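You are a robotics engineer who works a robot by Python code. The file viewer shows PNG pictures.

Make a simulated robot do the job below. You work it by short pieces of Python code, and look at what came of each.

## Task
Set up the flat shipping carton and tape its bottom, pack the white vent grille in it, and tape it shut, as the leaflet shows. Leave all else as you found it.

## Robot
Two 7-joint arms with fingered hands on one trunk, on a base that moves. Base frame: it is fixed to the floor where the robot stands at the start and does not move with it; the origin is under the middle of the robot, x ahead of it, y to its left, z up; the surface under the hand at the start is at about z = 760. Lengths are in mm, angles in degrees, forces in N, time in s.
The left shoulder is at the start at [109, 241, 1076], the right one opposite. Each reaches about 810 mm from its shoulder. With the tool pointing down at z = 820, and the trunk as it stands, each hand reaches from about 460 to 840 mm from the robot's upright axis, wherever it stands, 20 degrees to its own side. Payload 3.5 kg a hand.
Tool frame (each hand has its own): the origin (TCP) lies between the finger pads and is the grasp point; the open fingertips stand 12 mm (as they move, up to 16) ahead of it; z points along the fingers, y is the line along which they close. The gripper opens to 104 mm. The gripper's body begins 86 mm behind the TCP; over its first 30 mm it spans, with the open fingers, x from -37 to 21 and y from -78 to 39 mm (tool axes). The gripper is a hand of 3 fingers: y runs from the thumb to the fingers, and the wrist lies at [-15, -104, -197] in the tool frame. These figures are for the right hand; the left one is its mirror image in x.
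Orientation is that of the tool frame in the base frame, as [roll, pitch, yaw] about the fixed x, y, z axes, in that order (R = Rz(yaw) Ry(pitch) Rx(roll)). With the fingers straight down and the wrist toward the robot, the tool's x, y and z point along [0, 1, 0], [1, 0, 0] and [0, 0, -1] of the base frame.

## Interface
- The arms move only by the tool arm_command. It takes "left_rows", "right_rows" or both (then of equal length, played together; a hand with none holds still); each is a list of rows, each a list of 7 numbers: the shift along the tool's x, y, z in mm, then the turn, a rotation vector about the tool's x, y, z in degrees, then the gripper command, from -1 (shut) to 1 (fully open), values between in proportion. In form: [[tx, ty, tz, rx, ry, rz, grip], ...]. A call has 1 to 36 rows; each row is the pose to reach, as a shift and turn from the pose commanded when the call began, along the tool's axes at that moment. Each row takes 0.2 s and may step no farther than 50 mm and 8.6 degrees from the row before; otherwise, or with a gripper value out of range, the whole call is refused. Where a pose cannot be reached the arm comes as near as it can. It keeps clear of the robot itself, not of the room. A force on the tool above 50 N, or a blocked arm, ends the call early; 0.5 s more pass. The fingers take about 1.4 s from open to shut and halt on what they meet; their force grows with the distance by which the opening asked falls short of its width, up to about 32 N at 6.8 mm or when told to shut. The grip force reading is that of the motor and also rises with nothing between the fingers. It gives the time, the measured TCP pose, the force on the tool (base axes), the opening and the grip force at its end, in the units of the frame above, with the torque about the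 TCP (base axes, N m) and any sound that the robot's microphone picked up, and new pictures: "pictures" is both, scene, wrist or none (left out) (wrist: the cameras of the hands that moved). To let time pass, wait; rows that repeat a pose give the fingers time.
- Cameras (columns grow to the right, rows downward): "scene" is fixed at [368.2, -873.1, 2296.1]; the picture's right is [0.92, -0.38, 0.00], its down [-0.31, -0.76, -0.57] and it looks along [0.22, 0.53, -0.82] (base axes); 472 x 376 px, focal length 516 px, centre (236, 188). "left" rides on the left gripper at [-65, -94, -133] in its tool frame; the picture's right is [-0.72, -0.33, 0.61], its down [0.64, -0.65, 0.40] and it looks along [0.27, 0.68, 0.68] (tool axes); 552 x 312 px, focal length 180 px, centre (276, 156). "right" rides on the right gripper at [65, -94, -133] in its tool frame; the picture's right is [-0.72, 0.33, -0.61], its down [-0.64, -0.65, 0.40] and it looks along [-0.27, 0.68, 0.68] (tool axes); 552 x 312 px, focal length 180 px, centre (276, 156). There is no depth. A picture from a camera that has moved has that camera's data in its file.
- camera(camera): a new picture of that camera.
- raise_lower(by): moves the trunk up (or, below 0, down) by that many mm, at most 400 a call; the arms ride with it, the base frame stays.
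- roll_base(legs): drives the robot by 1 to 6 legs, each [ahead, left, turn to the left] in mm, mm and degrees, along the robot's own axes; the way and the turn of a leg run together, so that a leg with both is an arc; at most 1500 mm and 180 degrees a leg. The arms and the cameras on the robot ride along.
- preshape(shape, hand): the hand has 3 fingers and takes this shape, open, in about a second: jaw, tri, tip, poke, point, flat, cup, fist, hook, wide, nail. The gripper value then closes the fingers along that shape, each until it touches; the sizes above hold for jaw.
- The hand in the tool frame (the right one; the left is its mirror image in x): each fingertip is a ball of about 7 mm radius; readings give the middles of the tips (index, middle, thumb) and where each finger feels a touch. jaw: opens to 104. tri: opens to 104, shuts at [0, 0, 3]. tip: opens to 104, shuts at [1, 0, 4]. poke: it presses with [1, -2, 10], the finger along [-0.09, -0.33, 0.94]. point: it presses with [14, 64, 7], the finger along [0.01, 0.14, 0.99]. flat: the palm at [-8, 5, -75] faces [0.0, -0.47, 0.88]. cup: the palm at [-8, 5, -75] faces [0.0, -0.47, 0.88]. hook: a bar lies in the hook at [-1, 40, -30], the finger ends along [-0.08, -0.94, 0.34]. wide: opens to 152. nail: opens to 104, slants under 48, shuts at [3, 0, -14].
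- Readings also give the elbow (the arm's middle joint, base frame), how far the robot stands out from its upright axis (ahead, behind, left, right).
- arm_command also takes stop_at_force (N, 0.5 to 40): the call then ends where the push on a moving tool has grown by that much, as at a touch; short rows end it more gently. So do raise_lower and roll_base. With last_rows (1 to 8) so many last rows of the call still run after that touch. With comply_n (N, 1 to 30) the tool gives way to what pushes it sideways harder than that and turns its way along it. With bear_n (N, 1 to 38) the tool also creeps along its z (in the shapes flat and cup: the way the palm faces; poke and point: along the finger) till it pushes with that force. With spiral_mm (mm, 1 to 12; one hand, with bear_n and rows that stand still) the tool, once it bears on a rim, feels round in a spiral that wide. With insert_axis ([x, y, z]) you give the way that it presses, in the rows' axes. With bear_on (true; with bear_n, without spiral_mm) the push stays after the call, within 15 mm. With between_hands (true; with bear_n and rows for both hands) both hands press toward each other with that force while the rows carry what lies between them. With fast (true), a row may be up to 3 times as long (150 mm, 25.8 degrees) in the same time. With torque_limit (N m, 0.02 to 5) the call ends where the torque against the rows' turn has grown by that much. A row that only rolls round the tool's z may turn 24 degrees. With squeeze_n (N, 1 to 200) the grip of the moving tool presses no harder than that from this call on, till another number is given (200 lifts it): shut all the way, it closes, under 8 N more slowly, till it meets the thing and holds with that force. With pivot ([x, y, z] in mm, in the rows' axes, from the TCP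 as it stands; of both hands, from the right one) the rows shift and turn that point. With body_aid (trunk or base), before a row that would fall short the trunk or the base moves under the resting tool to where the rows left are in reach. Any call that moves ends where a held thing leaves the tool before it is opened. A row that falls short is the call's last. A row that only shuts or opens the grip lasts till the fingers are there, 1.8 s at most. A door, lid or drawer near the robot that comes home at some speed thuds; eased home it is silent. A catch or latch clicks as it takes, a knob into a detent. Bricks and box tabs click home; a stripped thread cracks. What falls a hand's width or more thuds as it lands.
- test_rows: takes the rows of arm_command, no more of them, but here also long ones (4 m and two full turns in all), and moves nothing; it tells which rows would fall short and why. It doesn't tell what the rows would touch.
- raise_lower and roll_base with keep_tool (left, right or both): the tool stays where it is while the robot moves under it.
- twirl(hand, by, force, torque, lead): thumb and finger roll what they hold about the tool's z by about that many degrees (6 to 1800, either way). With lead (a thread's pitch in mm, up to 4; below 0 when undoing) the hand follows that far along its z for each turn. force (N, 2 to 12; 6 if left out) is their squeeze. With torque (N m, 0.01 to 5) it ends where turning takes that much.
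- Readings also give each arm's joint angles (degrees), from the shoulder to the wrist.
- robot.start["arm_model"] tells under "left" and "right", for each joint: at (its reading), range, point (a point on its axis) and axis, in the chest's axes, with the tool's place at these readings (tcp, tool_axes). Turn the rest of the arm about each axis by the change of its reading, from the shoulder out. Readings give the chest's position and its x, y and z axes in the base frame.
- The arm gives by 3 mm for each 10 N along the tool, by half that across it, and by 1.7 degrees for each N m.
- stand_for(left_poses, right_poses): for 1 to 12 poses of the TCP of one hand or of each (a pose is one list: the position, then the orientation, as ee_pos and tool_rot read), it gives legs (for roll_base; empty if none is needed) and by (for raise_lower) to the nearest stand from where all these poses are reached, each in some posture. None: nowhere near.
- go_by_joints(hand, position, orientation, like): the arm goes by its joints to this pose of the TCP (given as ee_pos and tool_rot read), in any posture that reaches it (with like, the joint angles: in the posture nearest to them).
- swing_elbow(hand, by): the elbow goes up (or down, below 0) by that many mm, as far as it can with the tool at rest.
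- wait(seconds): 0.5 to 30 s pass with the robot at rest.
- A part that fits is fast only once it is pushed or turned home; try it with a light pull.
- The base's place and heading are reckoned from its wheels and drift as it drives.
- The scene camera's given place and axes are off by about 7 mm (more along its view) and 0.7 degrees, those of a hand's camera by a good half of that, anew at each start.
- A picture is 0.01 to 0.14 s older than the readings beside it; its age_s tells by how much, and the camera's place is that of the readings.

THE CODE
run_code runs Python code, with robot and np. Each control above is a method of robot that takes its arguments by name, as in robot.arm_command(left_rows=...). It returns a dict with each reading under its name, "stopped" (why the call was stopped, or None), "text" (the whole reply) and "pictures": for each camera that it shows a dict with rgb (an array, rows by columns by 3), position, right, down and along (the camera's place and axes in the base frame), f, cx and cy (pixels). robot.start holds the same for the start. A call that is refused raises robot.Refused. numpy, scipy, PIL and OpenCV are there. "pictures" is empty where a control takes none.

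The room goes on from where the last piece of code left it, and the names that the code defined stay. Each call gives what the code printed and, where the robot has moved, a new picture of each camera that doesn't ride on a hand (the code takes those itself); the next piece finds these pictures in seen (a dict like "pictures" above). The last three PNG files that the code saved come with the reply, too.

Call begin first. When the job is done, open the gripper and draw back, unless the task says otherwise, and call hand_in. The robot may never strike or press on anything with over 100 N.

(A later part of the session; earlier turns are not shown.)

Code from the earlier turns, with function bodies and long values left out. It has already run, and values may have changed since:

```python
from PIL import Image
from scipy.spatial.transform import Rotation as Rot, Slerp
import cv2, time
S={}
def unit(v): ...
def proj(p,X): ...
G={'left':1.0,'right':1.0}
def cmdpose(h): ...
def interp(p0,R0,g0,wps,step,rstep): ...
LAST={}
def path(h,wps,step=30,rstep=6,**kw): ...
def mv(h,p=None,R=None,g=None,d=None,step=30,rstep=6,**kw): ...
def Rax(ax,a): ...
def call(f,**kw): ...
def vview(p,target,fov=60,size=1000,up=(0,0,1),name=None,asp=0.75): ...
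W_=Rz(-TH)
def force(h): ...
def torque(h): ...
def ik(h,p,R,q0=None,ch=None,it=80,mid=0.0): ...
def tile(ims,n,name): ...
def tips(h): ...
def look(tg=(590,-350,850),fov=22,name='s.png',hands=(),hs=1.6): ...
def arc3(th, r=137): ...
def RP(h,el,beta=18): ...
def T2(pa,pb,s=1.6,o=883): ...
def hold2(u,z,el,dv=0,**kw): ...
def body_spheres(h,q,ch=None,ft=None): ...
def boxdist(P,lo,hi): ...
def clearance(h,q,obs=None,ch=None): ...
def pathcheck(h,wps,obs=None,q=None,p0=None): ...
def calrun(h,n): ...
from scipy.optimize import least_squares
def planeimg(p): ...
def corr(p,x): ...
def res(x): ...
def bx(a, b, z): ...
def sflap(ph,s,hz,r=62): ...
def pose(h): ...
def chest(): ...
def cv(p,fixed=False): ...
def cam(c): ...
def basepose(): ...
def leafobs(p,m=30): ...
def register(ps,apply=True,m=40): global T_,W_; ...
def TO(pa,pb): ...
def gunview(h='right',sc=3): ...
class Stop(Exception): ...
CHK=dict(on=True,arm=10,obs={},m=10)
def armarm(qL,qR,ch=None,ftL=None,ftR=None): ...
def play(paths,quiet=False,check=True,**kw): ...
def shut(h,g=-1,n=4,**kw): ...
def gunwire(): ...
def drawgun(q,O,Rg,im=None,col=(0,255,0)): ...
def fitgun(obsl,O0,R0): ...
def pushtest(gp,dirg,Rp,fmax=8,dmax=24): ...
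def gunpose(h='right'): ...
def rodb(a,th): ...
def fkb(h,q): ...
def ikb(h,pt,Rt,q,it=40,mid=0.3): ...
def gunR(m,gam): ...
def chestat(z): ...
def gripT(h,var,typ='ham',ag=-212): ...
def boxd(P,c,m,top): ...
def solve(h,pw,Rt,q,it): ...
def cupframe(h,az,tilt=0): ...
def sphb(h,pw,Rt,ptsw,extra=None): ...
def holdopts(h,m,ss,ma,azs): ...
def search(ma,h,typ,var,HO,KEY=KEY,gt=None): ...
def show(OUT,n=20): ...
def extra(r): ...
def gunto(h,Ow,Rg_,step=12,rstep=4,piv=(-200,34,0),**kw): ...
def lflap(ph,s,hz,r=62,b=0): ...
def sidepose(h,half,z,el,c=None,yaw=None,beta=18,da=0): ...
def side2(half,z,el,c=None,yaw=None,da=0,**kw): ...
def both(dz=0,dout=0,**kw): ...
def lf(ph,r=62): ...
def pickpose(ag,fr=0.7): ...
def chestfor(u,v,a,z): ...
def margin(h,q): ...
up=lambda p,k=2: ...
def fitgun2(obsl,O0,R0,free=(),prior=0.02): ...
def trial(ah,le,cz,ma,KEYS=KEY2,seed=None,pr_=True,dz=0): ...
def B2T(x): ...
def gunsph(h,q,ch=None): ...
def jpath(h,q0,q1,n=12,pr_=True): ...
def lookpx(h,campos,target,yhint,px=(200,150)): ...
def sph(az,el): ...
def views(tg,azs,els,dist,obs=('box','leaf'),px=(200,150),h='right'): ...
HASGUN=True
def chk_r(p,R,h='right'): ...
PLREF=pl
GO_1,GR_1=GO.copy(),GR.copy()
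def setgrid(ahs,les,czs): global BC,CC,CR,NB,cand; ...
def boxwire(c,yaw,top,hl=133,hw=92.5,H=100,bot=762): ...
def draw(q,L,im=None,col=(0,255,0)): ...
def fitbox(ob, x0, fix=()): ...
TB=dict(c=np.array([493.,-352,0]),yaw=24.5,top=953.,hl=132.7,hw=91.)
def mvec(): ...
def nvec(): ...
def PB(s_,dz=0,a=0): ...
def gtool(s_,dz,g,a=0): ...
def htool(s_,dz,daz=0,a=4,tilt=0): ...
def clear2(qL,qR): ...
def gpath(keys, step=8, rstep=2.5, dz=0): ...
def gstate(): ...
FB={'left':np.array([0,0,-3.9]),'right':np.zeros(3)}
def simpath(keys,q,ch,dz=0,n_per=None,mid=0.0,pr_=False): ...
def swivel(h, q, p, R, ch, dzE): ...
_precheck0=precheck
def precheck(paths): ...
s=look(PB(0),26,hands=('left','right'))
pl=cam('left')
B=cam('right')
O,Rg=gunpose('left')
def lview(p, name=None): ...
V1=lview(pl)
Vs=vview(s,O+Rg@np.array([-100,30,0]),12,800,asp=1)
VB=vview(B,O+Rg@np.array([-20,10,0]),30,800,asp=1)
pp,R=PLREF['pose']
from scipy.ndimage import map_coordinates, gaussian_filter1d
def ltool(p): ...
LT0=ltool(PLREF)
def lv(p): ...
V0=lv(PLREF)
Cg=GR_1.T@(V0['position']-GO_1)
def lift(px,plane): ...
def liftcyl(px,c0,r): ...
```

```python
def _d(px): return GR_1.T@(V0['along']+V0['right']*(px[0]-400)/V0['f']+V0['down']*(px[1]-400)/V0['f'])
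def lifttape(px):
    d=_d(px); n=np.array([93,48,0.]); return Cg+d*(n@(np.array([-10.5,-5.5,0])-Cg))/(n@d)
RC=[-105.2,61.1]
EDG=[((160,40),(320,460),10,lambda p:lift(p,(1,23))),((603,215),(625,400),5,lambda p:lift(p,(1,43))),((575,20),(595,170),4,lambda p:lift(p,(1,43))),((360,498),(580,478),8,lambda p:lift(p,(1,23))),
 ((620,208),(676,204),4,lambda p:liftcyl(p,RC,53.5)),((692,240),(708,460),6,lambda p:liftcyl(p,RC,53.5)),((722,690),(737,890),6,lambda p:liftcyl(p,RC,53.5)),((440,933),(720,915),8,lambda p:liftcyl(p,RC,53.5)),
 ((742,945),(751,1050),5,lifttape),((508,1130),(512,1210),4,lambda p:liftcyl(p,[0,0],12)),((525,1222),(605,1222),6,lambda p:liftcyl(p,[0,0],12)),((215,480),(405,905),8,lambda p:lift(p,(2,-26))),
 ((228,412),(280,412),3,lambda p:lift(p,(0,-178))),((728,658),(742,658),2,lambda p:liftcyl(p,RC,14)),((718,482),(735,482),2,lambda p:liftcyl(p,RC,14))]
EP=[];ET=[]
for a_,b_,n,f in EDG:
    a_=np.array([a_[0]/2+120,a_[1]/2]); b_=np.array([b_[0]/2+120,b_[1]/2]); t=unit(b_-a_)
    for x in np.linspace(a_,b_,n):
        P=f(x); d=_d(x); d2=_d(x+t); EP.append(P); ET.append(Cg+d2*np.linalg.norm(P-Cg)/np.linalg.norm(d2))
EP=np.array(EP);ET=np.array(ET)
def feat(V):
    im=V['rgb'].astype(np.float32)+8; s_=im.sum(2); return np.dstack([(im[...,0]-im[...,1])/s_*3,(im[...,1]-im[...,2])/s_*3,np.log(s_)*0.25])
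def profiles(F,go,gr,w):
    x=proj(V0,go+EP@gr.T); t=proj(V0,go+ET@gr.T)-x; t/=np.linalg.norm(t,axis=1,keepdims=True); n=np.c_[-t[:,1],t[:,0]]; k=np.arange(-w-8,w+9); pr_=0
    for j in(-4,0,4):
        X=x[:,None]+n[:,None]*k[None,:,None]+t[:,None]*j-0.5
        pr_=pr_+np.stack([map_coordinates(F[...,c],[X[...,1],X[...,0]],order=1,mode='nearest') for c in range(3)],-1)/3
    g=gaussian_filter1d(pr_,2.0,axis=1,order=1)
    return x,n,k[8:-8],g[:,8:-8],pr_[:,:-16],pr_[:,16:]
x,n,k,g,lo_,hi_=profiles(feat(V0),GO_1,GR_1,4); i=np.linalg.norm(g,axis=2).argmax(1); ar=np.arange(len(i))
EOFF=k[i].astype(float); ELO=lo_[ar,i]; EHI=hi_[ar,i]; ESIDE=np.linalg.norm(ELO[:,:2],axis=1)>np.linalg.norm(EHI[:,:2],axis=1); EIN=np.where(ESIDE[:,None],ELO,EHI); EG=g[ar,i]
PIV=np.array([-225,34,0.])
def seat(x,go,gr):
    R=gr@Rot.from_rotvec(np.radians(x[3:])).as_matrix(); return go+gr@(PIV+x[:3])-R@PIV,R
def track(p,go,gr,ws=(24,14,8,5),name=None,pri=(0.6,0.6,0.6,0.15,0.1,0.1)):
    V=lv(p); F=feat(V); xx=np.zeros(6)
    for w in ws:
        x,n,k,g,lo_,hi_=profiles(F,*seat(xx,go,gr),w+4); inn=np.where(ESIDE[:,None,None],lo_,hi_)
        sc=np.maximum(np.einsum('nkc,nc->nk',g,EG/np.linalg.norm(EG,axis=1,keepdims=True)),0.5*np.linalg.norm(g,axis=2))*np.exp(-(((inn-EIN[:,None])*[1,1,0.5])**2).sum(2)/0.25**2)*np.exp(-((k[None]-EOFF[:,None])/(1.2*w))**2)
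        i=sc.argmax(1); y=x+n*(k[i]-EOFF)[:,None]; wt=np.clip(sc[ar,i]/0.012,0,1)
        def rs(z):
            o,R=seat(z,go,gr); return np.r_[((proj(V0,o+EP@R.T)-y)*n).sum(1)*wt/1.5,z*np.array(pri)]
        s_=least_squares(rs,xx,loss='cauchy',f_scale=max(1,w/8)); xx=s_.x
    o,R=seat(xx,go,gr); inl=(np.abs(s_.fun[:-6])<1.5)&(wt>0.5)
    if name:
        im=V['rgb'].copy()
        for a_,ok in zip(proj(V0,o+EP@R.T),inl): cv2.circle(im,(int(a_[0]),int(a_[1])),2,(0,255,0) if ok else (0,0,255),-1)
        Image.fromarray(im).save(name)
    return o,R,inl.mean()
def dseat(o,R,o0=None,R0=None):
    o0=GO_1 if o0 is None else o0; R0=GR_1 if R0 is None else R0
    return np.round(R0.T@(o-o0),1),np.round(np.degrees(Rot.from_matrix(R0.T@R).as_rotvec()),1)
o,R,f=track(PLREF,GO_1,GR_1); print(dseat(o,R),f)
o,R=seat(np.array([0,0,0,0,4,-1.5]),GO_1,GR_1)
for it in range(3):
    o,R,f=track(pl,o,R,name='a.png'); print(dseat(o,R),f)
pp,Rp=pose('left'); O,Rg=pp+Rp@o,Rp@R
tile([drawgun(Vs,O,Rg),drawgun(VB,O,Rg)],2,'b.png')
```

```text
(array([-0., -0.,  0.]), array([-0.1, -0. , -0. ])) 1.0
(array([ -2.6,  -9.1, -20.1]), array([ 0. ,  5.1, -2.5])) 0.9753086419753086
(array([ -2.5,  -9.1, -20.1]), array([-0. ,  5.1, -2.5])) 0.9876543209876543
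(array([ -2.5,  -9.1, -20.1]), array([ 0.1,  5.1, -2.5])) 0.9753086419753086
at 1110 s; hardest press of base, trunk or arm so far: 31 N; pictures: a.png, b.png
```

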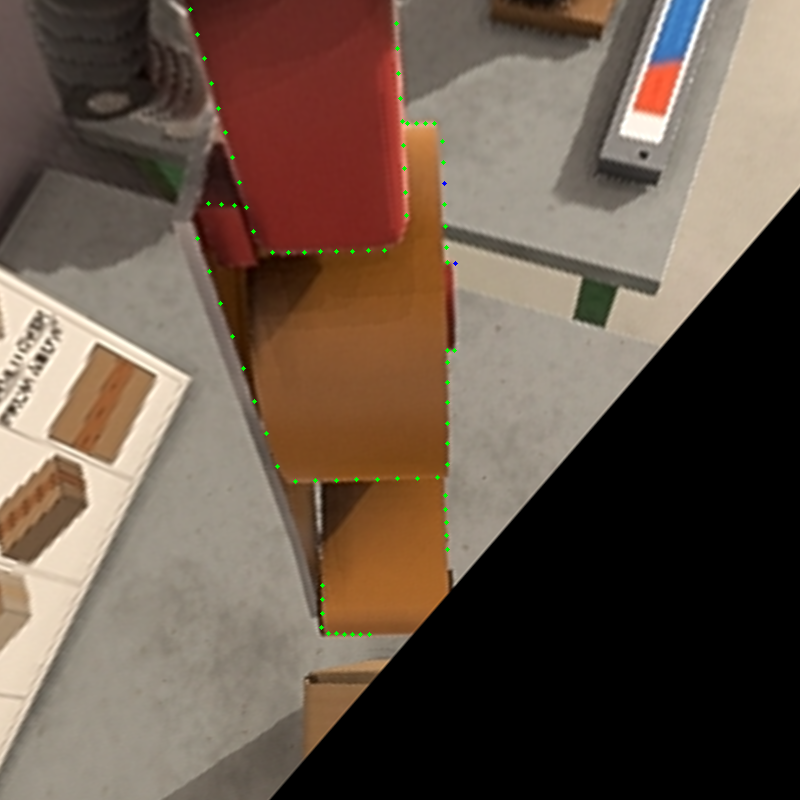

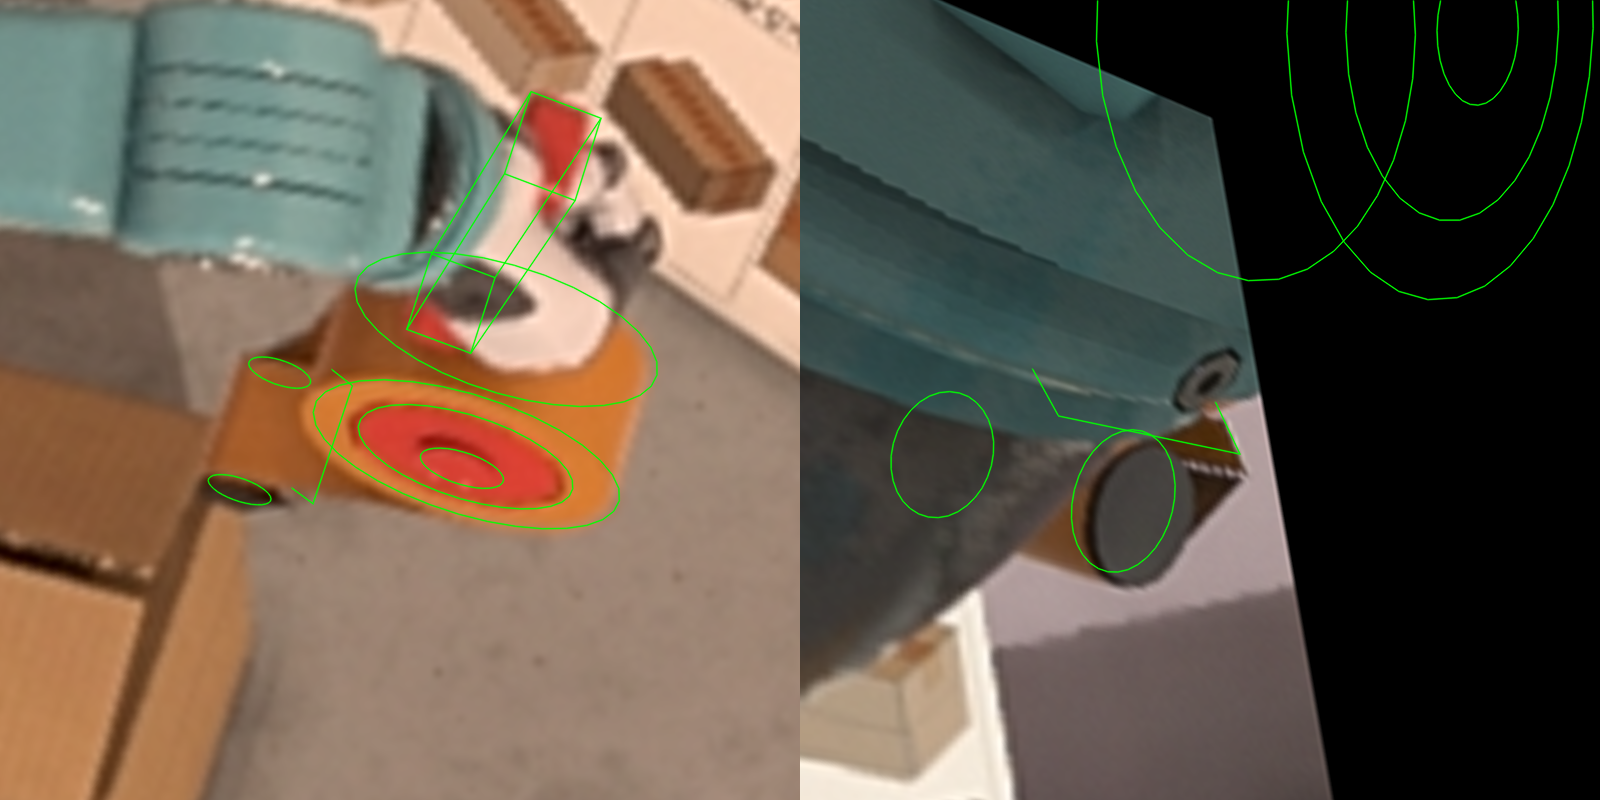

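```python
GO,GR=o,R
def retrack(name=None,pr_=True):
    global GO,GR
    p=cam('left'); LAST['left']=p; o,R,f=track(p,GO,GR,name=name)
    if pr_: print('   seat',*dseat(o,R),round(f,2))
    if f>0.55: GO,GR=o,R
    return f
call('wait',seconds=8); retrack()
def rF(): 
    F=force('right')-FB['right']; return np.round([F@mvec(),F[2],F@nvec()],1)
def rtips():
    d=tips('right')-PB(0); return np.round(np.c_[d@mvec(),d[:,2],d@nvec()],0).tolist()
for dz in (45,30,20,12,6):
    mv('right',*htool(40,dz,-15,2),step=6,quiet=True,stop_at_force=22); print(dz,rF(),rtips(),np.round(torque('right'),2))
retrack(); s=look(PB(0),26,hands=('right',))
```

```text
seat [ -2.4  -9.1 -20.2] [ 0.1  5.1 -2.5] 0.99
45 [ 0.3 -0.5 -0.9] [[40.0, 46.0, 27.0], [17.0, 47.0, 49.0], [51.0, 50.0, -38.0]] [ 0. -0. -0.]
30 [0.2 0.5 0.2] [[39.0, 31.0, 26.0], [15.0, 32.0, 47.0], [50.0, 35.0, -39.0]] [-0.  0. -0.]
20 [ 0.1  1.6 -0.3] [[41.0, 26.0, 30.0], [16.0, 23.0, 48.0], [52.0, 26.0, -38.0]] [ 0.1 -0.  -0. ]
12 [1.7 3.5 1.1] [[42.0, 21.0, 29.0], [18.0, 19.0, 50.0], [52.0, 20.0, -39.0]] [ 0.2  0.  -0. ]
6 [0.8 4.8 0.4] [[42.0, 16.0, 28.0], [20.0, 15.0, 49.0], [51.0, 15.0, -38.0]] [ 0.4 -0.1  0. ]
   seat [ -2.3  -9.  -19.7] [-0.   5.  -2.5] 0.96
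at 1123 s; hardest press of base, trunk or arm so far: 31 N; pictures: scene, s.png, h.png
```

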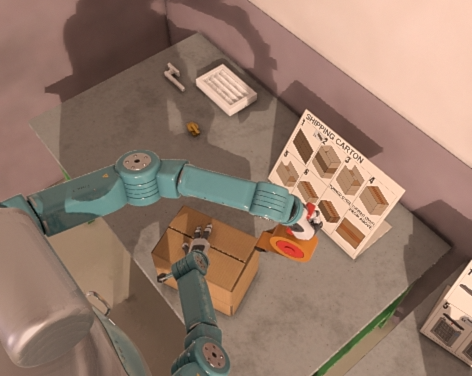

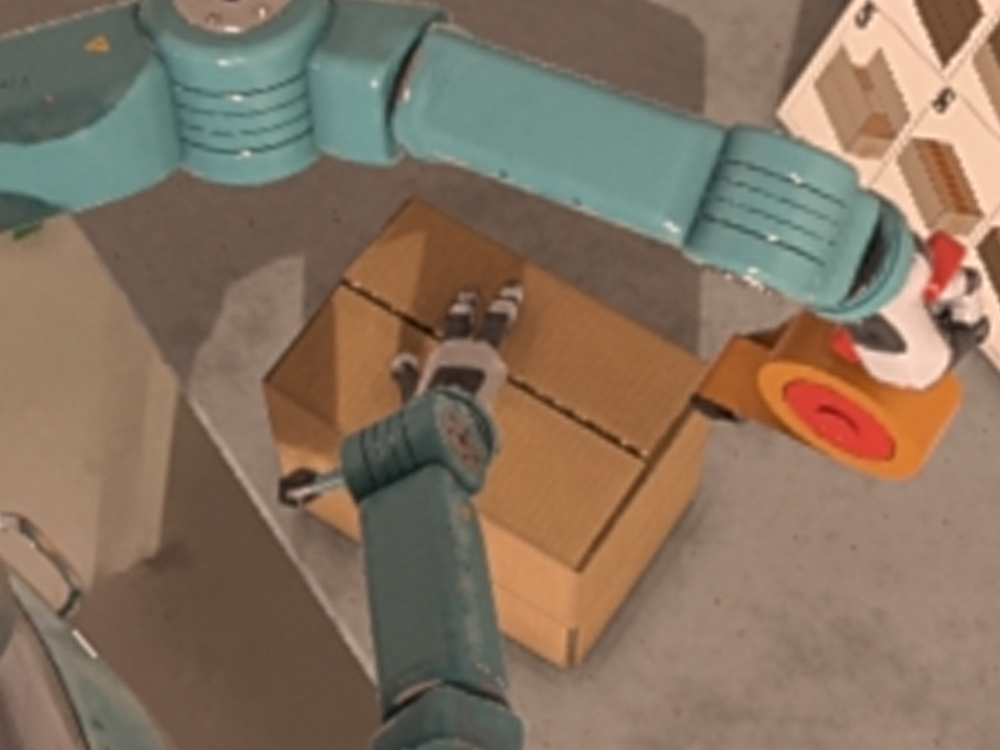

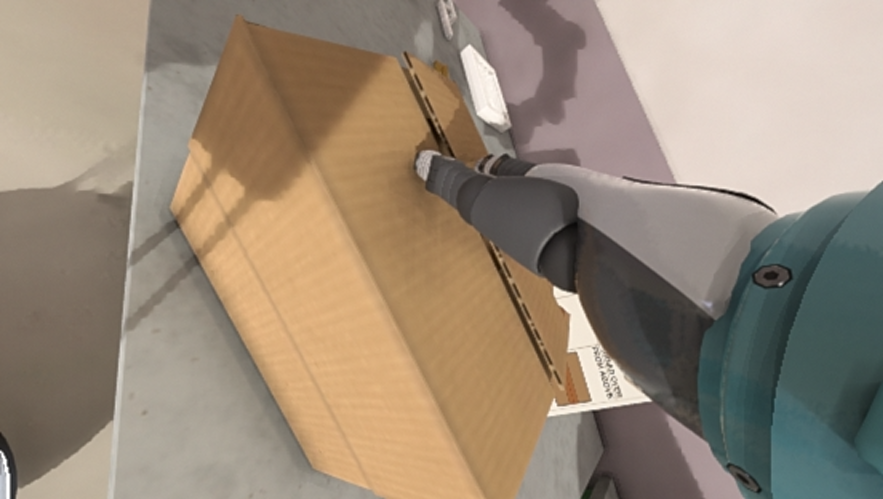

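```python
for dz in (1,-3,-6,-9,-12):
    mv('right',*htool(40,dz,-15,2),step=3,quiet=True,stop_at_force=22); print(dz,rF(),rtips(),np.round(torque('right'),2))
    if rF()[1]>16: break
HDZ=dz
s=look(PB(0),20,hands=('right',))
```

```text
1 [-0.9  6.7  1.1] [[42.0, 12.0, 30.0], [20.0, 12.0, 51.0], [51.0, 10.0, -37.0]] [ 0.5 -0.  -0.1]
-3 [-2.1  9.6 -0.4] [[42.0, 10.0, 30.0], [20.0, 10.0, 51.0], [51.0, 10.0, -37.0]] [ 0.8 -0.   0. ]
-6 [-2.9 13.5 -0.7] [[42.0, 10.0, 30.0], [20.0, 9.0, 51.0], [51.0, 9.0, -36.0]] [1.1 0.1 0. ]
-9 [-4.1 17.9 -0.9] [[41.0, 8.0, 29.0], [20.0, 9.0, 51.0], [51.0, 10.0, -37.0]] [1.4 0.1 0. ]
at 1127 s; hardest press of base, trunk or arm so far: 31 N; pictures: scene, s.png, h.png
```

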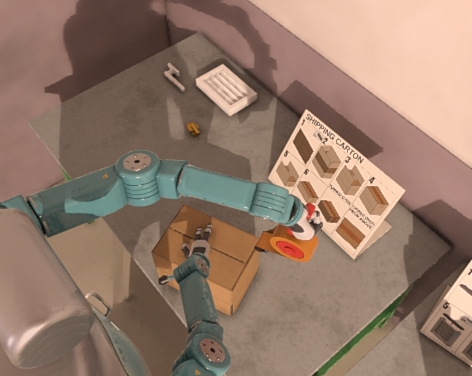

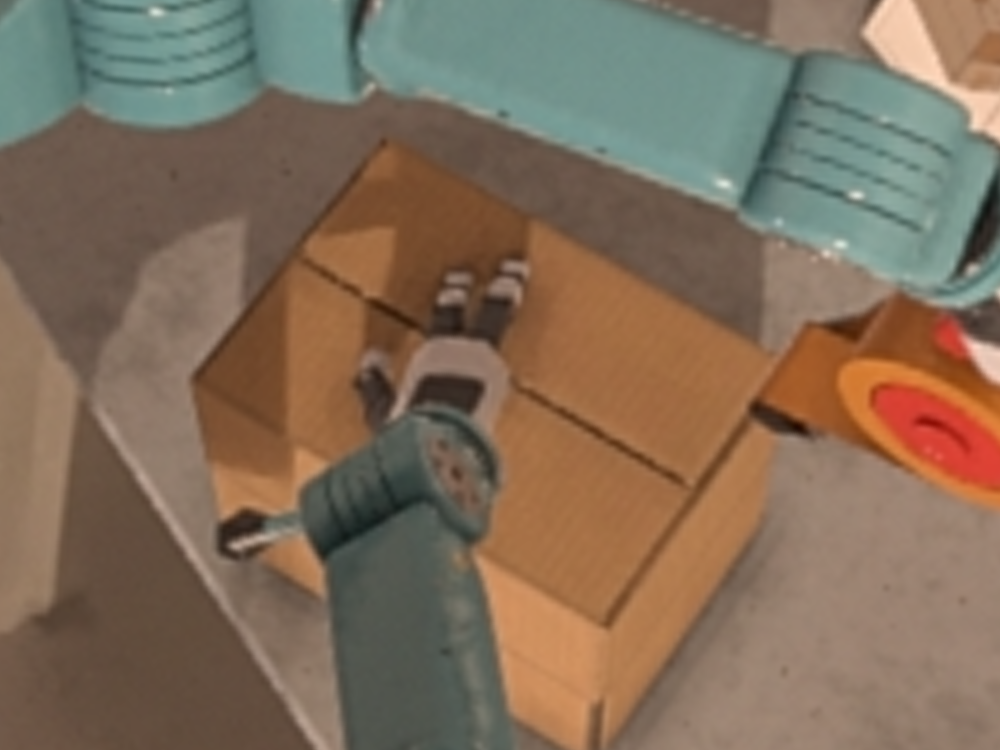

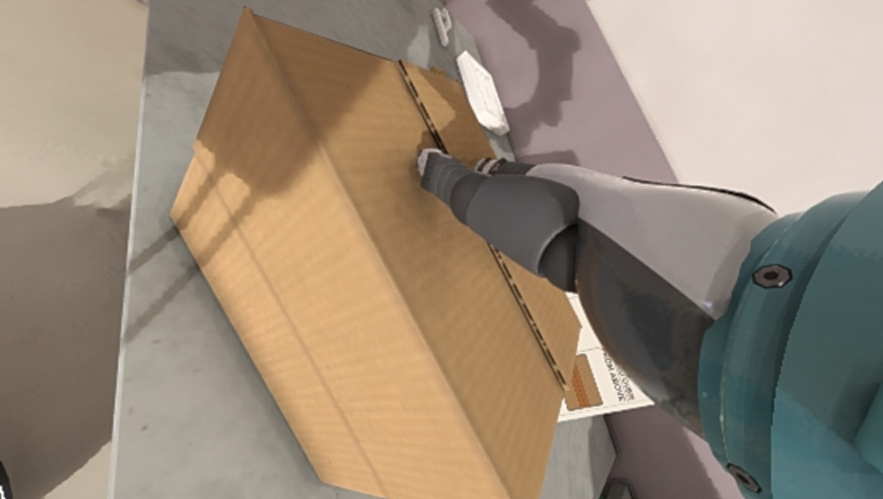

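```python
def bortho(p,dz=0,s0=-170,s1=170,a0=-130,a1=130,sc=3,marks=True):
    # top view in box axes: left = +s, up = +a
    c,r=np.meshgrid(np.arange(int((s1-s0)*sc)),np.arange(int((a1-a0)*sc)))
    X=PB(0,dz)+mvec()*(s1-c/sc)[...,None]+nvec()*(a1-r/sc)[...,None]; return _samp(p,X,[( (s1-x)*sc,None) for x in(-TB['hl'],0,TB['hl'])]+[(None,(a1-y)*sc) for y in(-TB['hw'],-24,0,24,TB['hw'])] if marks else [])
def _samp(p,X,lines):
    uv=proj(p,X).astype(np.float32)-0.5; uv[((X-p['position'])@p['along'])<1]=-10
    im=cv2.remap(np.asarray(p['rgb']).astype(np.uint8),uv[...,0],uv[...,1],cv2.INTER_CUBIC); H,W=im.shape[:2]
    for x,y in lines:
        if x is not None: im[::6,min(max(int(x),0),W-1)]=(0,255,255); im[1::6,min(max(int(x),0),W-1)]=(0,255,255)
        else: im[min(max(int(y),0),H-1),::6]=(0,255,255); im[min(max(int(y),0),H-1),1::6]=(0,255,255)
    return im
def wortho(p,sg=-1,z0=-130,z1=40,a0=-130,a1=130,sc=3):
    # end wall seen from outside
    c,r=np.meshgrid(np.arange(int((a1-a0)*sc)),np.arange(int((z1-z0)*sc))); aa=(a0+c/sc)*(-sg)
    X=PB(sg*TB['hl'])+nvec()*aa[...,None]+np.array([0,0,1.])*(z1-r/sc)[...,None]
    return _samp(p,X,[((x-a0)*sc,None) for x in(-TB['hw'],-24,24,TB['hw'])]+[(None,(z1-y)*sc) for y in(0,-25,-50,-75,-100)])
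TB['top']=955.
play({'left':gpath([(-172,60,-15),(-170,-50,-15)],15,3)},quiet=True,stop_at_force=4); retrack(); print(np.round(gstate(),1) if 0 else [np.round(x,1) for x in gstate()],np.round(S['left_joint angles']),rF())
B=cam('right'); s=cam('scene')
tile([bortho(B),bortho(s)],2,'a.png'); Image.fromarray(wortho(s)).save('b.png'); vview(s,PB(-133),16,1000,name='s.png');
```

```text
seat [ -2.7  -8.  -20.7] [-0.   5.3 -2.1] 0.96
[array([-171.9,  -51.4,  -14.4,    1.2]), array([-0.9,  0. ,  0.4])] [ 70.  -8. -86.  36.  50. -46. -86.] [ 0.4 17.5 -0.8]
at 1135 s; hardest press of base, trunk or arm so far: 31 N; pictures: scene, b.png, s.png
```

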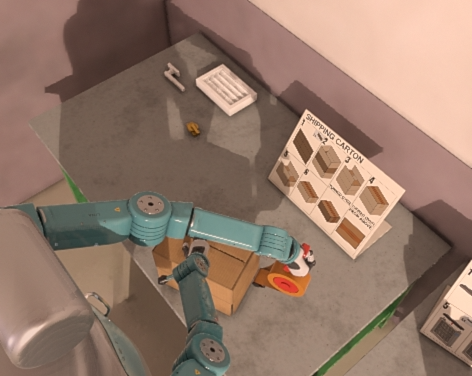

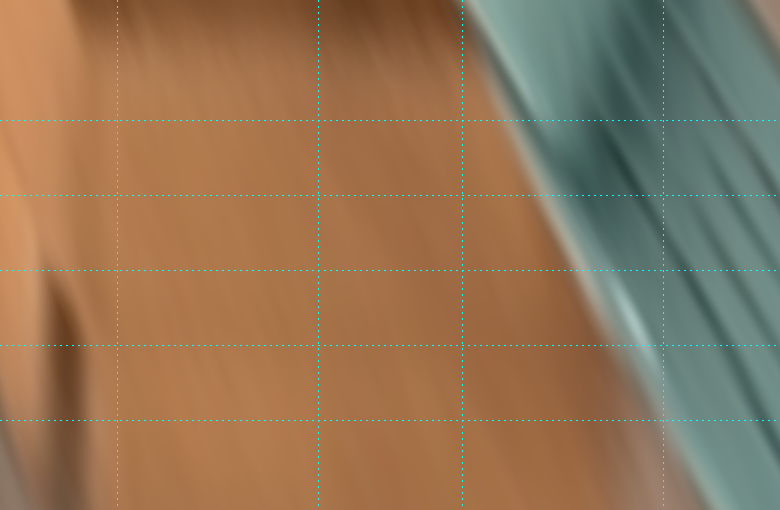

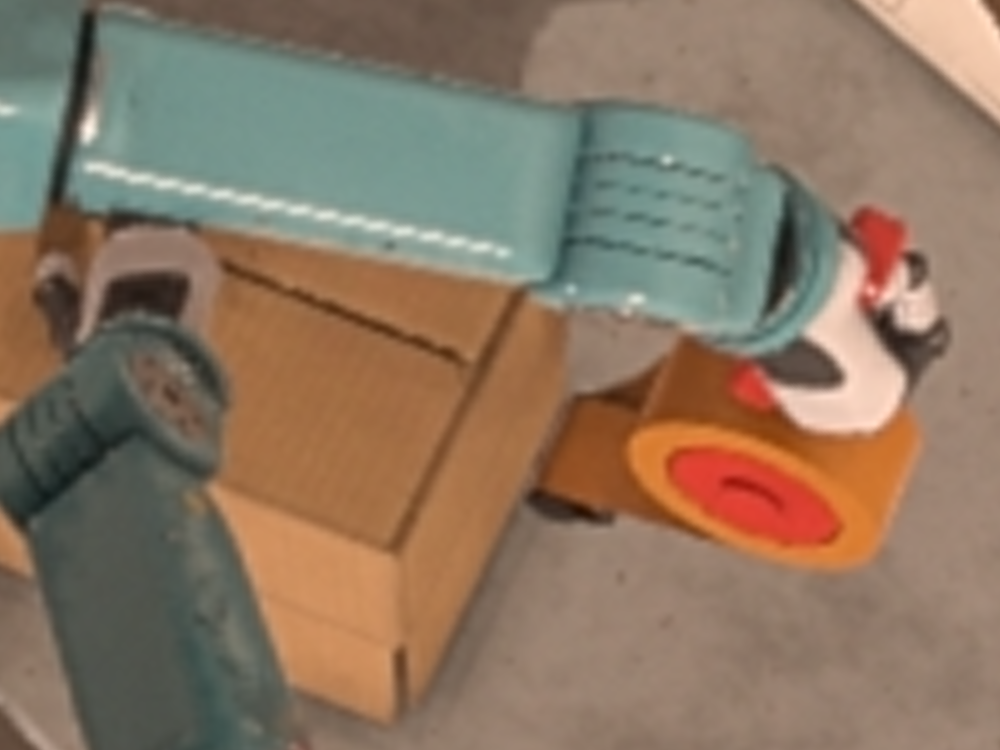

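```python
import os; print(os.getcwd())
Image.fromarray(bortho(B)).save('t1.png')
O,Rg=gunpose('left'); Vl=vview(LAST['left'],O,60,900,up=-mvec(),asp=1)
Image.fromarray(draw(Vl,boxwire(TB['c'],TB['yaw'],TB['top'],TB['hl'],TB['hw'],112))).save('t2.png')
```

```text
/workdir/runs/start0
at 1135 s; hardest press of base, trunk or arm so far: 31 N; pictures: t1.png, t2.png
```

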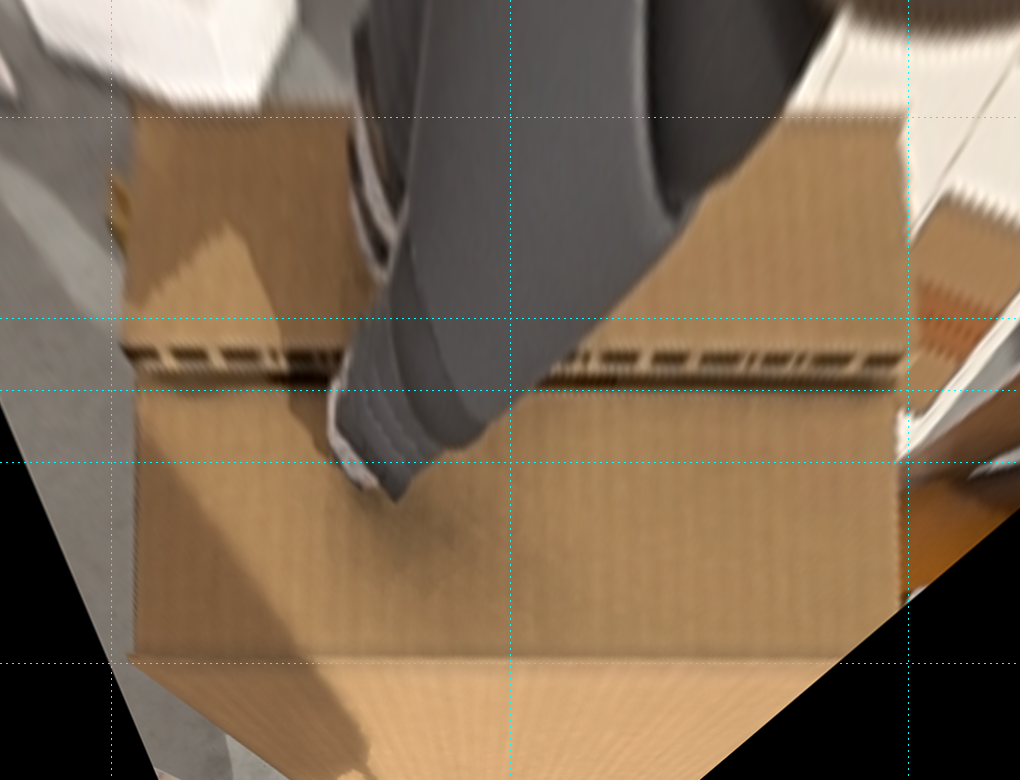

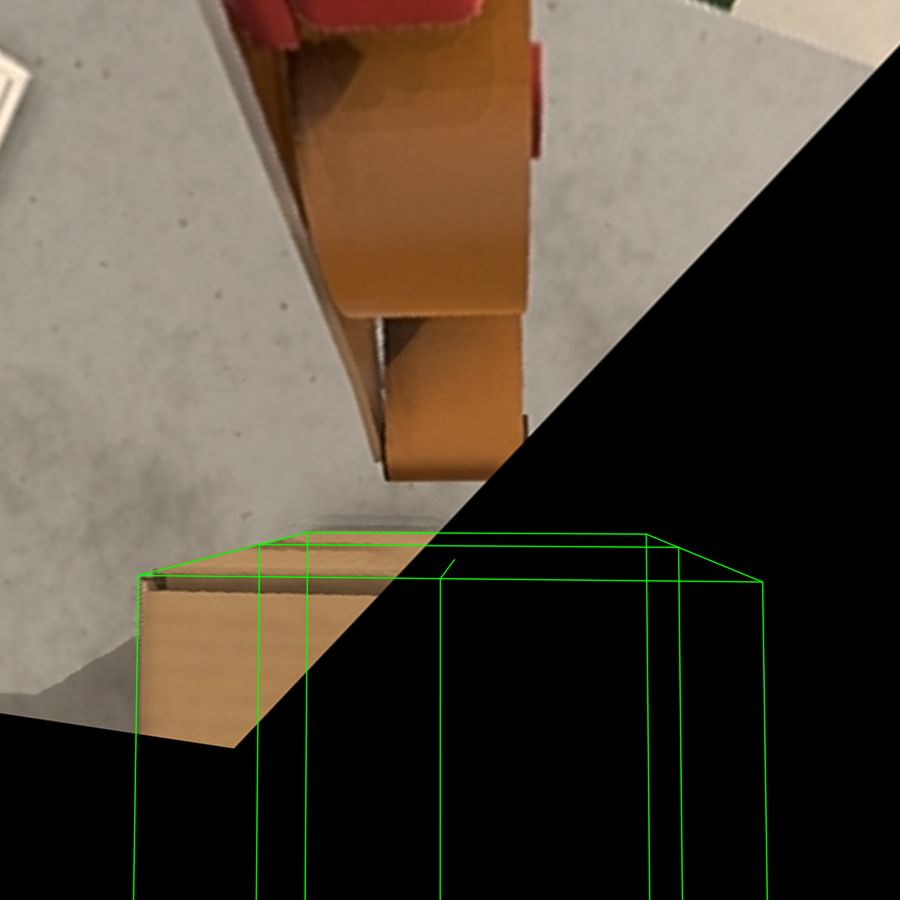

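```python
def cop():
    call('wait',seconds=0.6); F=force('right'); T=torque('right'); p=pose('right')[0]
    # point on the top plane where the force acts
    rz=TB['top']-p[2]; rx=(rz*F[0]-T[1]*1000)/F[2]; ry=(T[0]*1000+rz*F[1])/F[2]; d=p+[rx,ry,rz]-PB(0)
    return np.round([d@mvec(),d@nvec()]),rF()
print(cop(),rtips(),S['right_touch'],S['right_fingertips'])
p,R=pose('right')
for t in S['right_touch']:
    if t is not None: d=p+R@np.array(t)-PB(0); print(np.round([d@mvec(),d[2],d@nvec()],1))
```

```text
(array([ 56., -23.]), array([ 0.6, 16.5, -2.2])) [[45.0, 7.0, 30.0], [22.0, 6.0, 52.0], [52.0, 7.0, -33.0]] [[19.6, 98.7, -22.5], [-9.7, 109.1, -16.8], [54.2, 44.9, -27.3]] [[19.2, 97.8, -27.8], [-10.0, 109.0, -22.8], [49.8, 43.8, -36.0]]
[44.9  1.3 30.8]
[21.8  0.4 52.4]
[ 55.3  -1.8 -32.4]
at 1136 s; hardest press of base, trunk or arm so far: 31 N; pictures: scene
```

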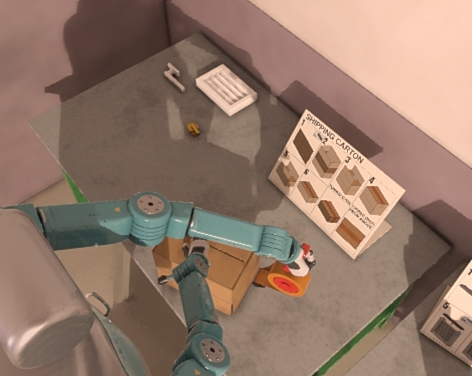

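```python
TB['top']=953.5
for tl in (3,6,9):
    p,R=htool(40,-9.5-0.42*tl,-15,2,tl); mv('right',p,R,step=3,rstep=1.5,quiet=True,stop_at_force=10); c_=cop(); print(tl,c_,rtips())
    if c_[0][1]>-8: break
HT=tl
B=cam('right'); Image.fromarray(bortho(B)).save('t1.png')
```

```text
3 (array([ 51., -14.]), array([-0.1, 14.6, -0.6])) [[44.0, 5.0, 30.0], [24.0, 5.0, 53.0], [51.0, 8.0, -34.0]]
6 (array([43., 14.]), array([-0.3, 17.8, -1.1])) [[45.0, 5.0, 32.0], [24.0, 5.0, 55.0], [50.0, 10.0, -31.0]]
at 1139 s; hardest press of base, trunk or arm so far: 31 N; pictures: scene, t1.png
```

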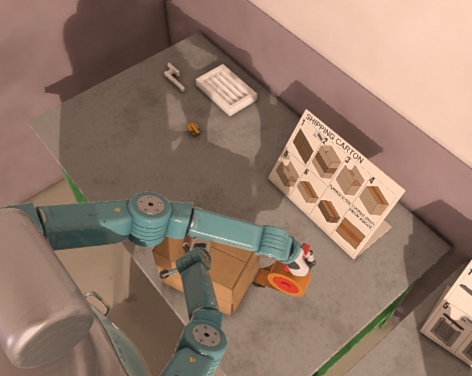

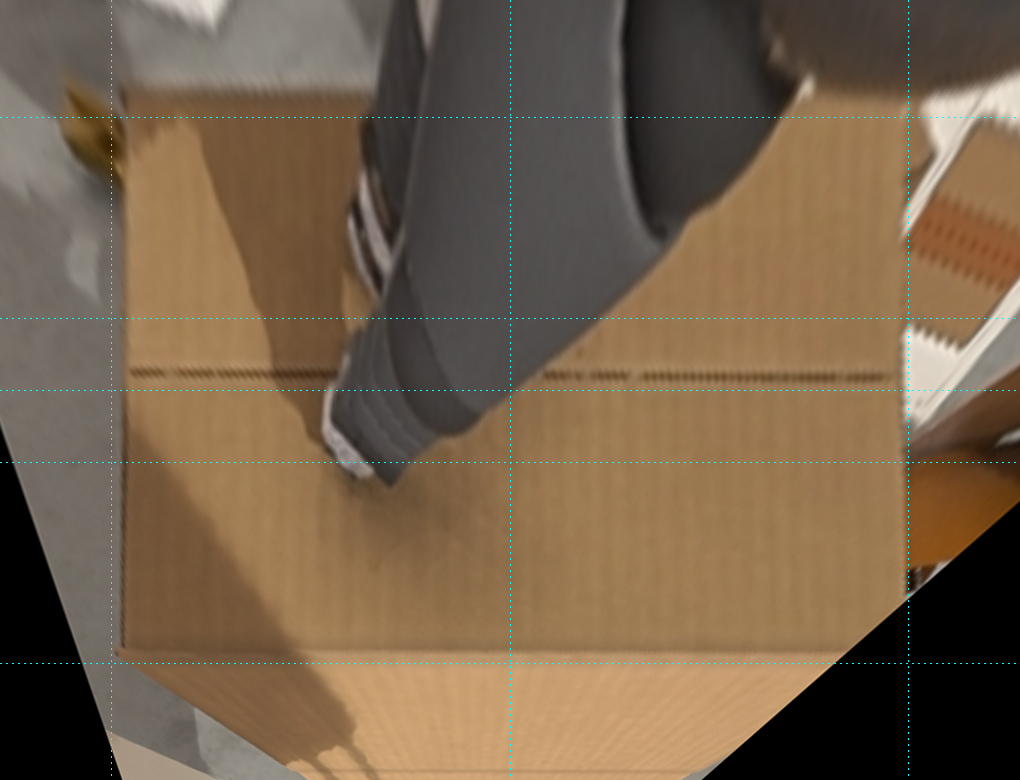

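```python
p,R=htool(40,-10.5-0.42*5,-15,2,5); mv('right',p,R,step=3,rstep=1.5,quiet=True,stop_at_force=10); print(cop())
TB['top']=954.5; TB['c']=TB['c']+2*nvec()
def lF():
    F=force('left')-FB['left']; return np.round([F@mvec(),F[2],F@nvec()],1)
def gstep(k,step=4,rstep=2,tr=True,**kw):
    ps=gpath([k],step,rstep); r=play({'left':ps+[ps[-1]]*2},quiet=True,**kw)
    F=np.array(S['left_mean force']) if 'left_mean force' in r else None
    if tr: retrack(pr_=False)
    g,_=gstate(); Fm=(W_@F-FB['left']) if F is not None else force('left')-FB['left']; T=torque('left')
    snd=[l for l in r['text'].split('\n') if 'sound' in l or 'heard' in l]
    print(np.round(k,1).tolist(),'at',np.round(g,1),'F',np.round([Fm@mvec(),Fm[2],Fm@nvec()],1),'T',np.round([T@nvec(),T@mvec(),T[2]],2).tolist(),'R',rF(),'seat',dseat(GO,GR)[1],snd or '')
    return g,np.array([Fm@mvec(),Fm[2],Fm@nvec()])
g,F=gstep((-155,-48,-15)); FB['left']=W_@np.array(S['left_mean force']); print(FB)
for s_ in (-150,-147,-144,-141):
    g,F=gstep((s_,-48,-15),stop_at_force=6)
    if F[0]<-2: break
```

```text
(array([41.,  9.]), array([-1.2, 20. , -1.4]))
[-155, -48, -15] at [-156.3  -47.8  -14.8   -1.9] F [ 0.2  0.  -0.1] T [-0.1, -0.23, 0.0] R [-0.7 18.8 -2.6] seat [-0.3  5.4 -2. ] 
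{'left': array([-0.2,  0.1, -3.9]), 'right': array([0., 0., 0.])}
[-150, -48, -15] at [-152.4  -50.3  -14.7   -1.2] F [-0.4 -0.3  0.2] T [-0.13, -0.28, 0.02] R [-1.7 19.8 -0.9] seat [-0.3  5.3 -1.9] 
[-147, -48, -15] at [-148.   -50.4  -14.7   -1.2] F [-0.2 -0.3  0.2] T [-0.14, -0.22, 0.01] R [-1.2 21.  -1.4] seat [-0.4  5.3 -1.8] 
[-144, -48, -15] at [-146.4  -49.2  -14.8   -1. ] F [-0.3 -0.5 -0.1] T [-0.13, -0.25, -0.03] R [-0.8 19.5 -0.3] seat [-0.3  5.4 -2. ] 
[-141, -48, -15] at [-144.9  -50.1  -14.1   -0.6] F [-1.1 -0.  -0.2] T [-0.3, -0.26, -0.01] R [-1.1 20.7 -1. ] seat [-0.4  5.5 -1.4]
at 1147 s; hardest press of base, trunk or arm so far: 31 N; pictures: scene
```

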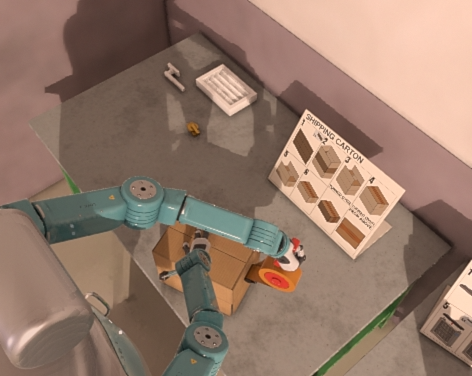

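```python
LOG=[]
def gread(r=None,tr=True,tag=''):
    if tr: f=retrack(pr_=False)
    else: f=-1
    g,_=gstate(); F=(W_@np.array(S['left_mean force']) if r is not None and 'left_mean force' in r else force('left'))-FB['left']; T=torque('left')
    F=np.array([F@mvec(),F[2],F@nvec()]); Rg=gunpose('left')[1]; c=-Rg[:,2]
    roll=np.degrees(np.arcsin(c[2])); yaw=np.degrees(np.arcsin(c@mvec()))
    snd=[l for l in (r['text'].split('\n') if r else []) if 'sound' in l or 'heard' in l]
    print(tag,'at',np.round(g,1).tolist(),'ry',round(roll,1),round(yaw,1),'F',np.round(F,1).tolist(),'T',round(T@nvec(),2),'R',rF().tolist(),'seat',dseat(GO,GR)[1].tolist(),round(f,2),'j',np.round(S['left_joint angles'][4:6]).tolist(),snd or '')
    LOG.append((g,F)); return g,F
def ginc(ds=0,dz=0,dg=0,da=0,fix=0.5,step=4,rstep=2,tr=True,hold=2,**kw):
    p0,R0=cmdpose('left'); Ov=p0+R0@GO; g,_=gstate(); Rg=gunpose('left')[1]
    corr_=np.cross(-Rg[:,2],nvec())*fix
    R1=Rot.from_rotvec(corr_).as_matrix()@Rax(-nvec(),dg)@R0
    tgt=Ov+mvec()*ds+np.array([0,0,dz])+nvec()*(da-fix*g[3])
    ps=[(a-R@GO,R,gg) for a,R,gg in interp(Ov,R0,G['left'],[(tgt,R1)],step,rstep)]
    r=play({'left':ps+[ps[-1]]*hold},quiet=True,**kw)
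    return gread(r,tr,f'{ds:.0f},{dz:.0f},{dg:.0f}')
print(np.round(Rax(-nvec(),10)@gunR(mvec(),0)-gunR(mvec(),10),3))
for i in range(4):
    g,F=ginc(4,0)
    if F[0]<-3.8: break
g,F=ginc(0,5); g,F=ginc(0,5)
look(PB(-133),16); lv_=lambda name='t2.png': vview(LAST['left'],gunpose('left')[0],50,800,up=-mvec(),asp=1,name=name); lv_();
```

```text
[[ 0.  0.  0.]
 [ 0. -0.  0.]
 [-0.  0. -0.]]
4,0,0 at [-145.3, -52.3, -13.0, -0.7] ry 0.2 0.1 F [-3.0, 0.2, 0.5] T -0.59 R [-0.4, 20.8, -0.6] seat [-0.3, 5.5, -0.8] 0.98 j [49.0, -49.0] 
4,0,0 at [-146.0, -51.9, -12.2, -1.5] ry -0.1 0.2 F [-4.0, 0.5, 0.2] T -0.92 R [0.4, 19.6, -2.4] seat [-0.1, 5.4, -0.3] 0.96 j [49.0, -49.0] 
0,5,0 at [-145.3, -48.5, -12.1, -0.1] ry 0.1 -0.2 F [-3.7, -0.4, 0.1] T -0.83 R [-0.1, 20.0, -0.8] seat [0.0, 5.4, -0.3] 0.96 j [49.0, -50.0] 
0,5,0 at [-145.6, -44.3, -12.2, 0.1] ry 0.0 -0.5 F [-3.7, -0.8, 0.1] T -0.82 R [-0.7, 20.1, -1.8] seat [0.3, 5.3, -0.4] 0.98 j [49.0, -50.0]
at 1153 s; hardest press of base, trunk or arm so far: 31 N; pictures: scene, s.png, t2.png
```

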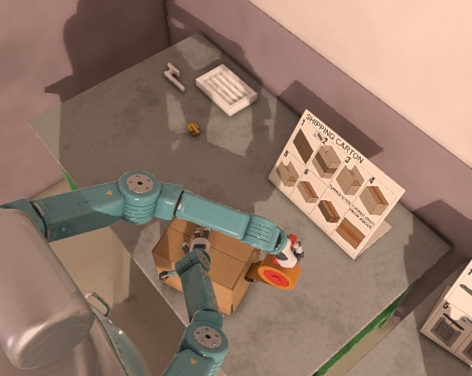

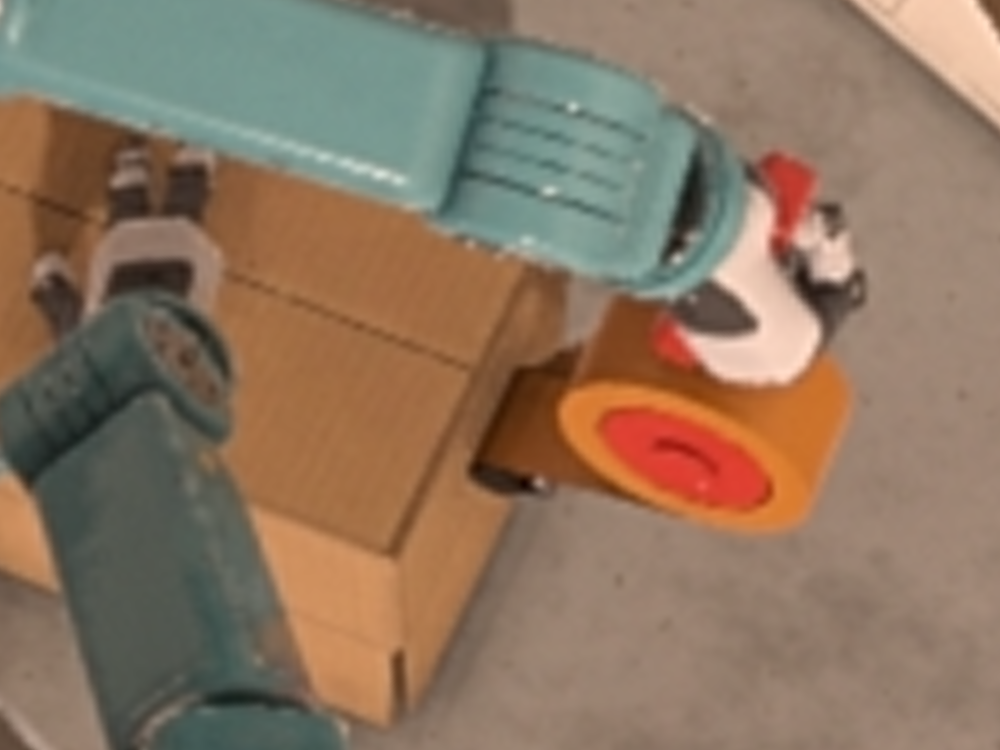

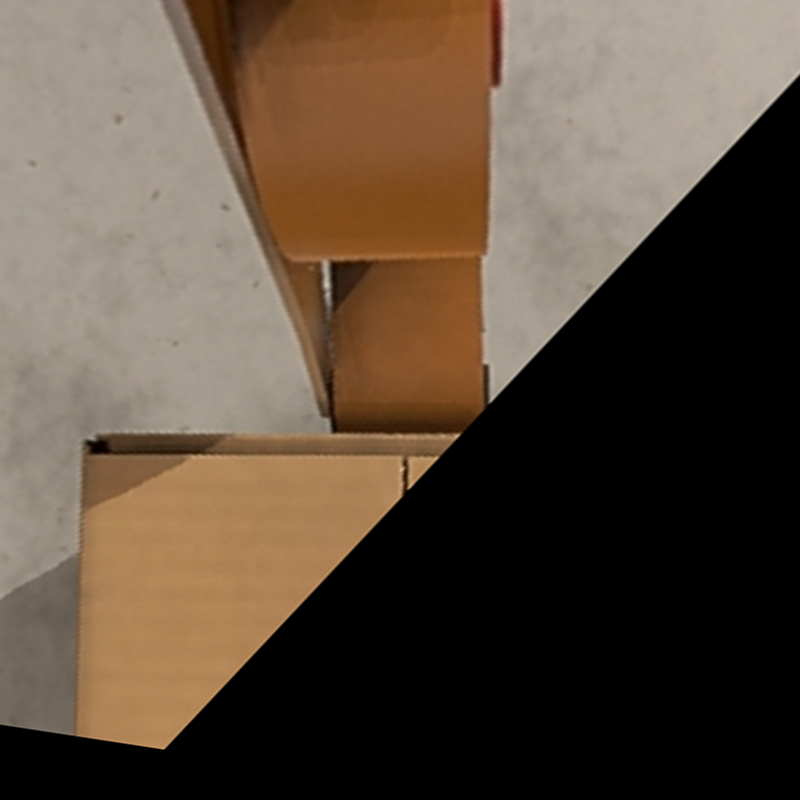

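```python
for i in range(4):
    g,F=ginc(np.clip((4.5+F[0])*1.5,-3,3),5)
s=look(PB(-133,-40),9); 
```

```text
1,5,0 at [-145.5, -38.2, -11.8, -1.4] ry -0.2 0.0 F [-3.7, -0.3, 0.0] T -0.84 R [-0.9, 20.9, -1.4] seat [0.0, 5.4, -0.4] 0.95 j [49.0, -51.0] 
   >> heard: rip
1,5,0 at [-145.6, -33.9, -11.4, -0.1] ry -0.4 0.1 F [-3.7, -0.6, 0.3] T -0.87 R [-0.4, 17.1, -1.4] seat [-0.0, 5.3, -0.2] 0.98 j [50.0, -51.0] ['heard: rip']
1,5,0 at [-146.5, -29.7, -11.2, -1.9] ry -0.3 0.1 F [-4.4, -0.8, -0.3] T -0.94 R [0.4, 19.9, -1.3] seat [-0.0, 5.3, -0.1] 0.96 j [49.0, -52.0] 
0,5,0 at [-145.8, -25.3, -11.2, -0.4] ry -0.2 -0.3 F [-5.0, -0.8, -0.1] T -1.1 R [-0.9, 20.1, -0.7] seat [0.2, 5.3, -0.1] 0.96 j [49.0, -53.0]
at 1158 s; hardest press of base, trunk or arm so far: 31 N; pictures: scene, s.png
```

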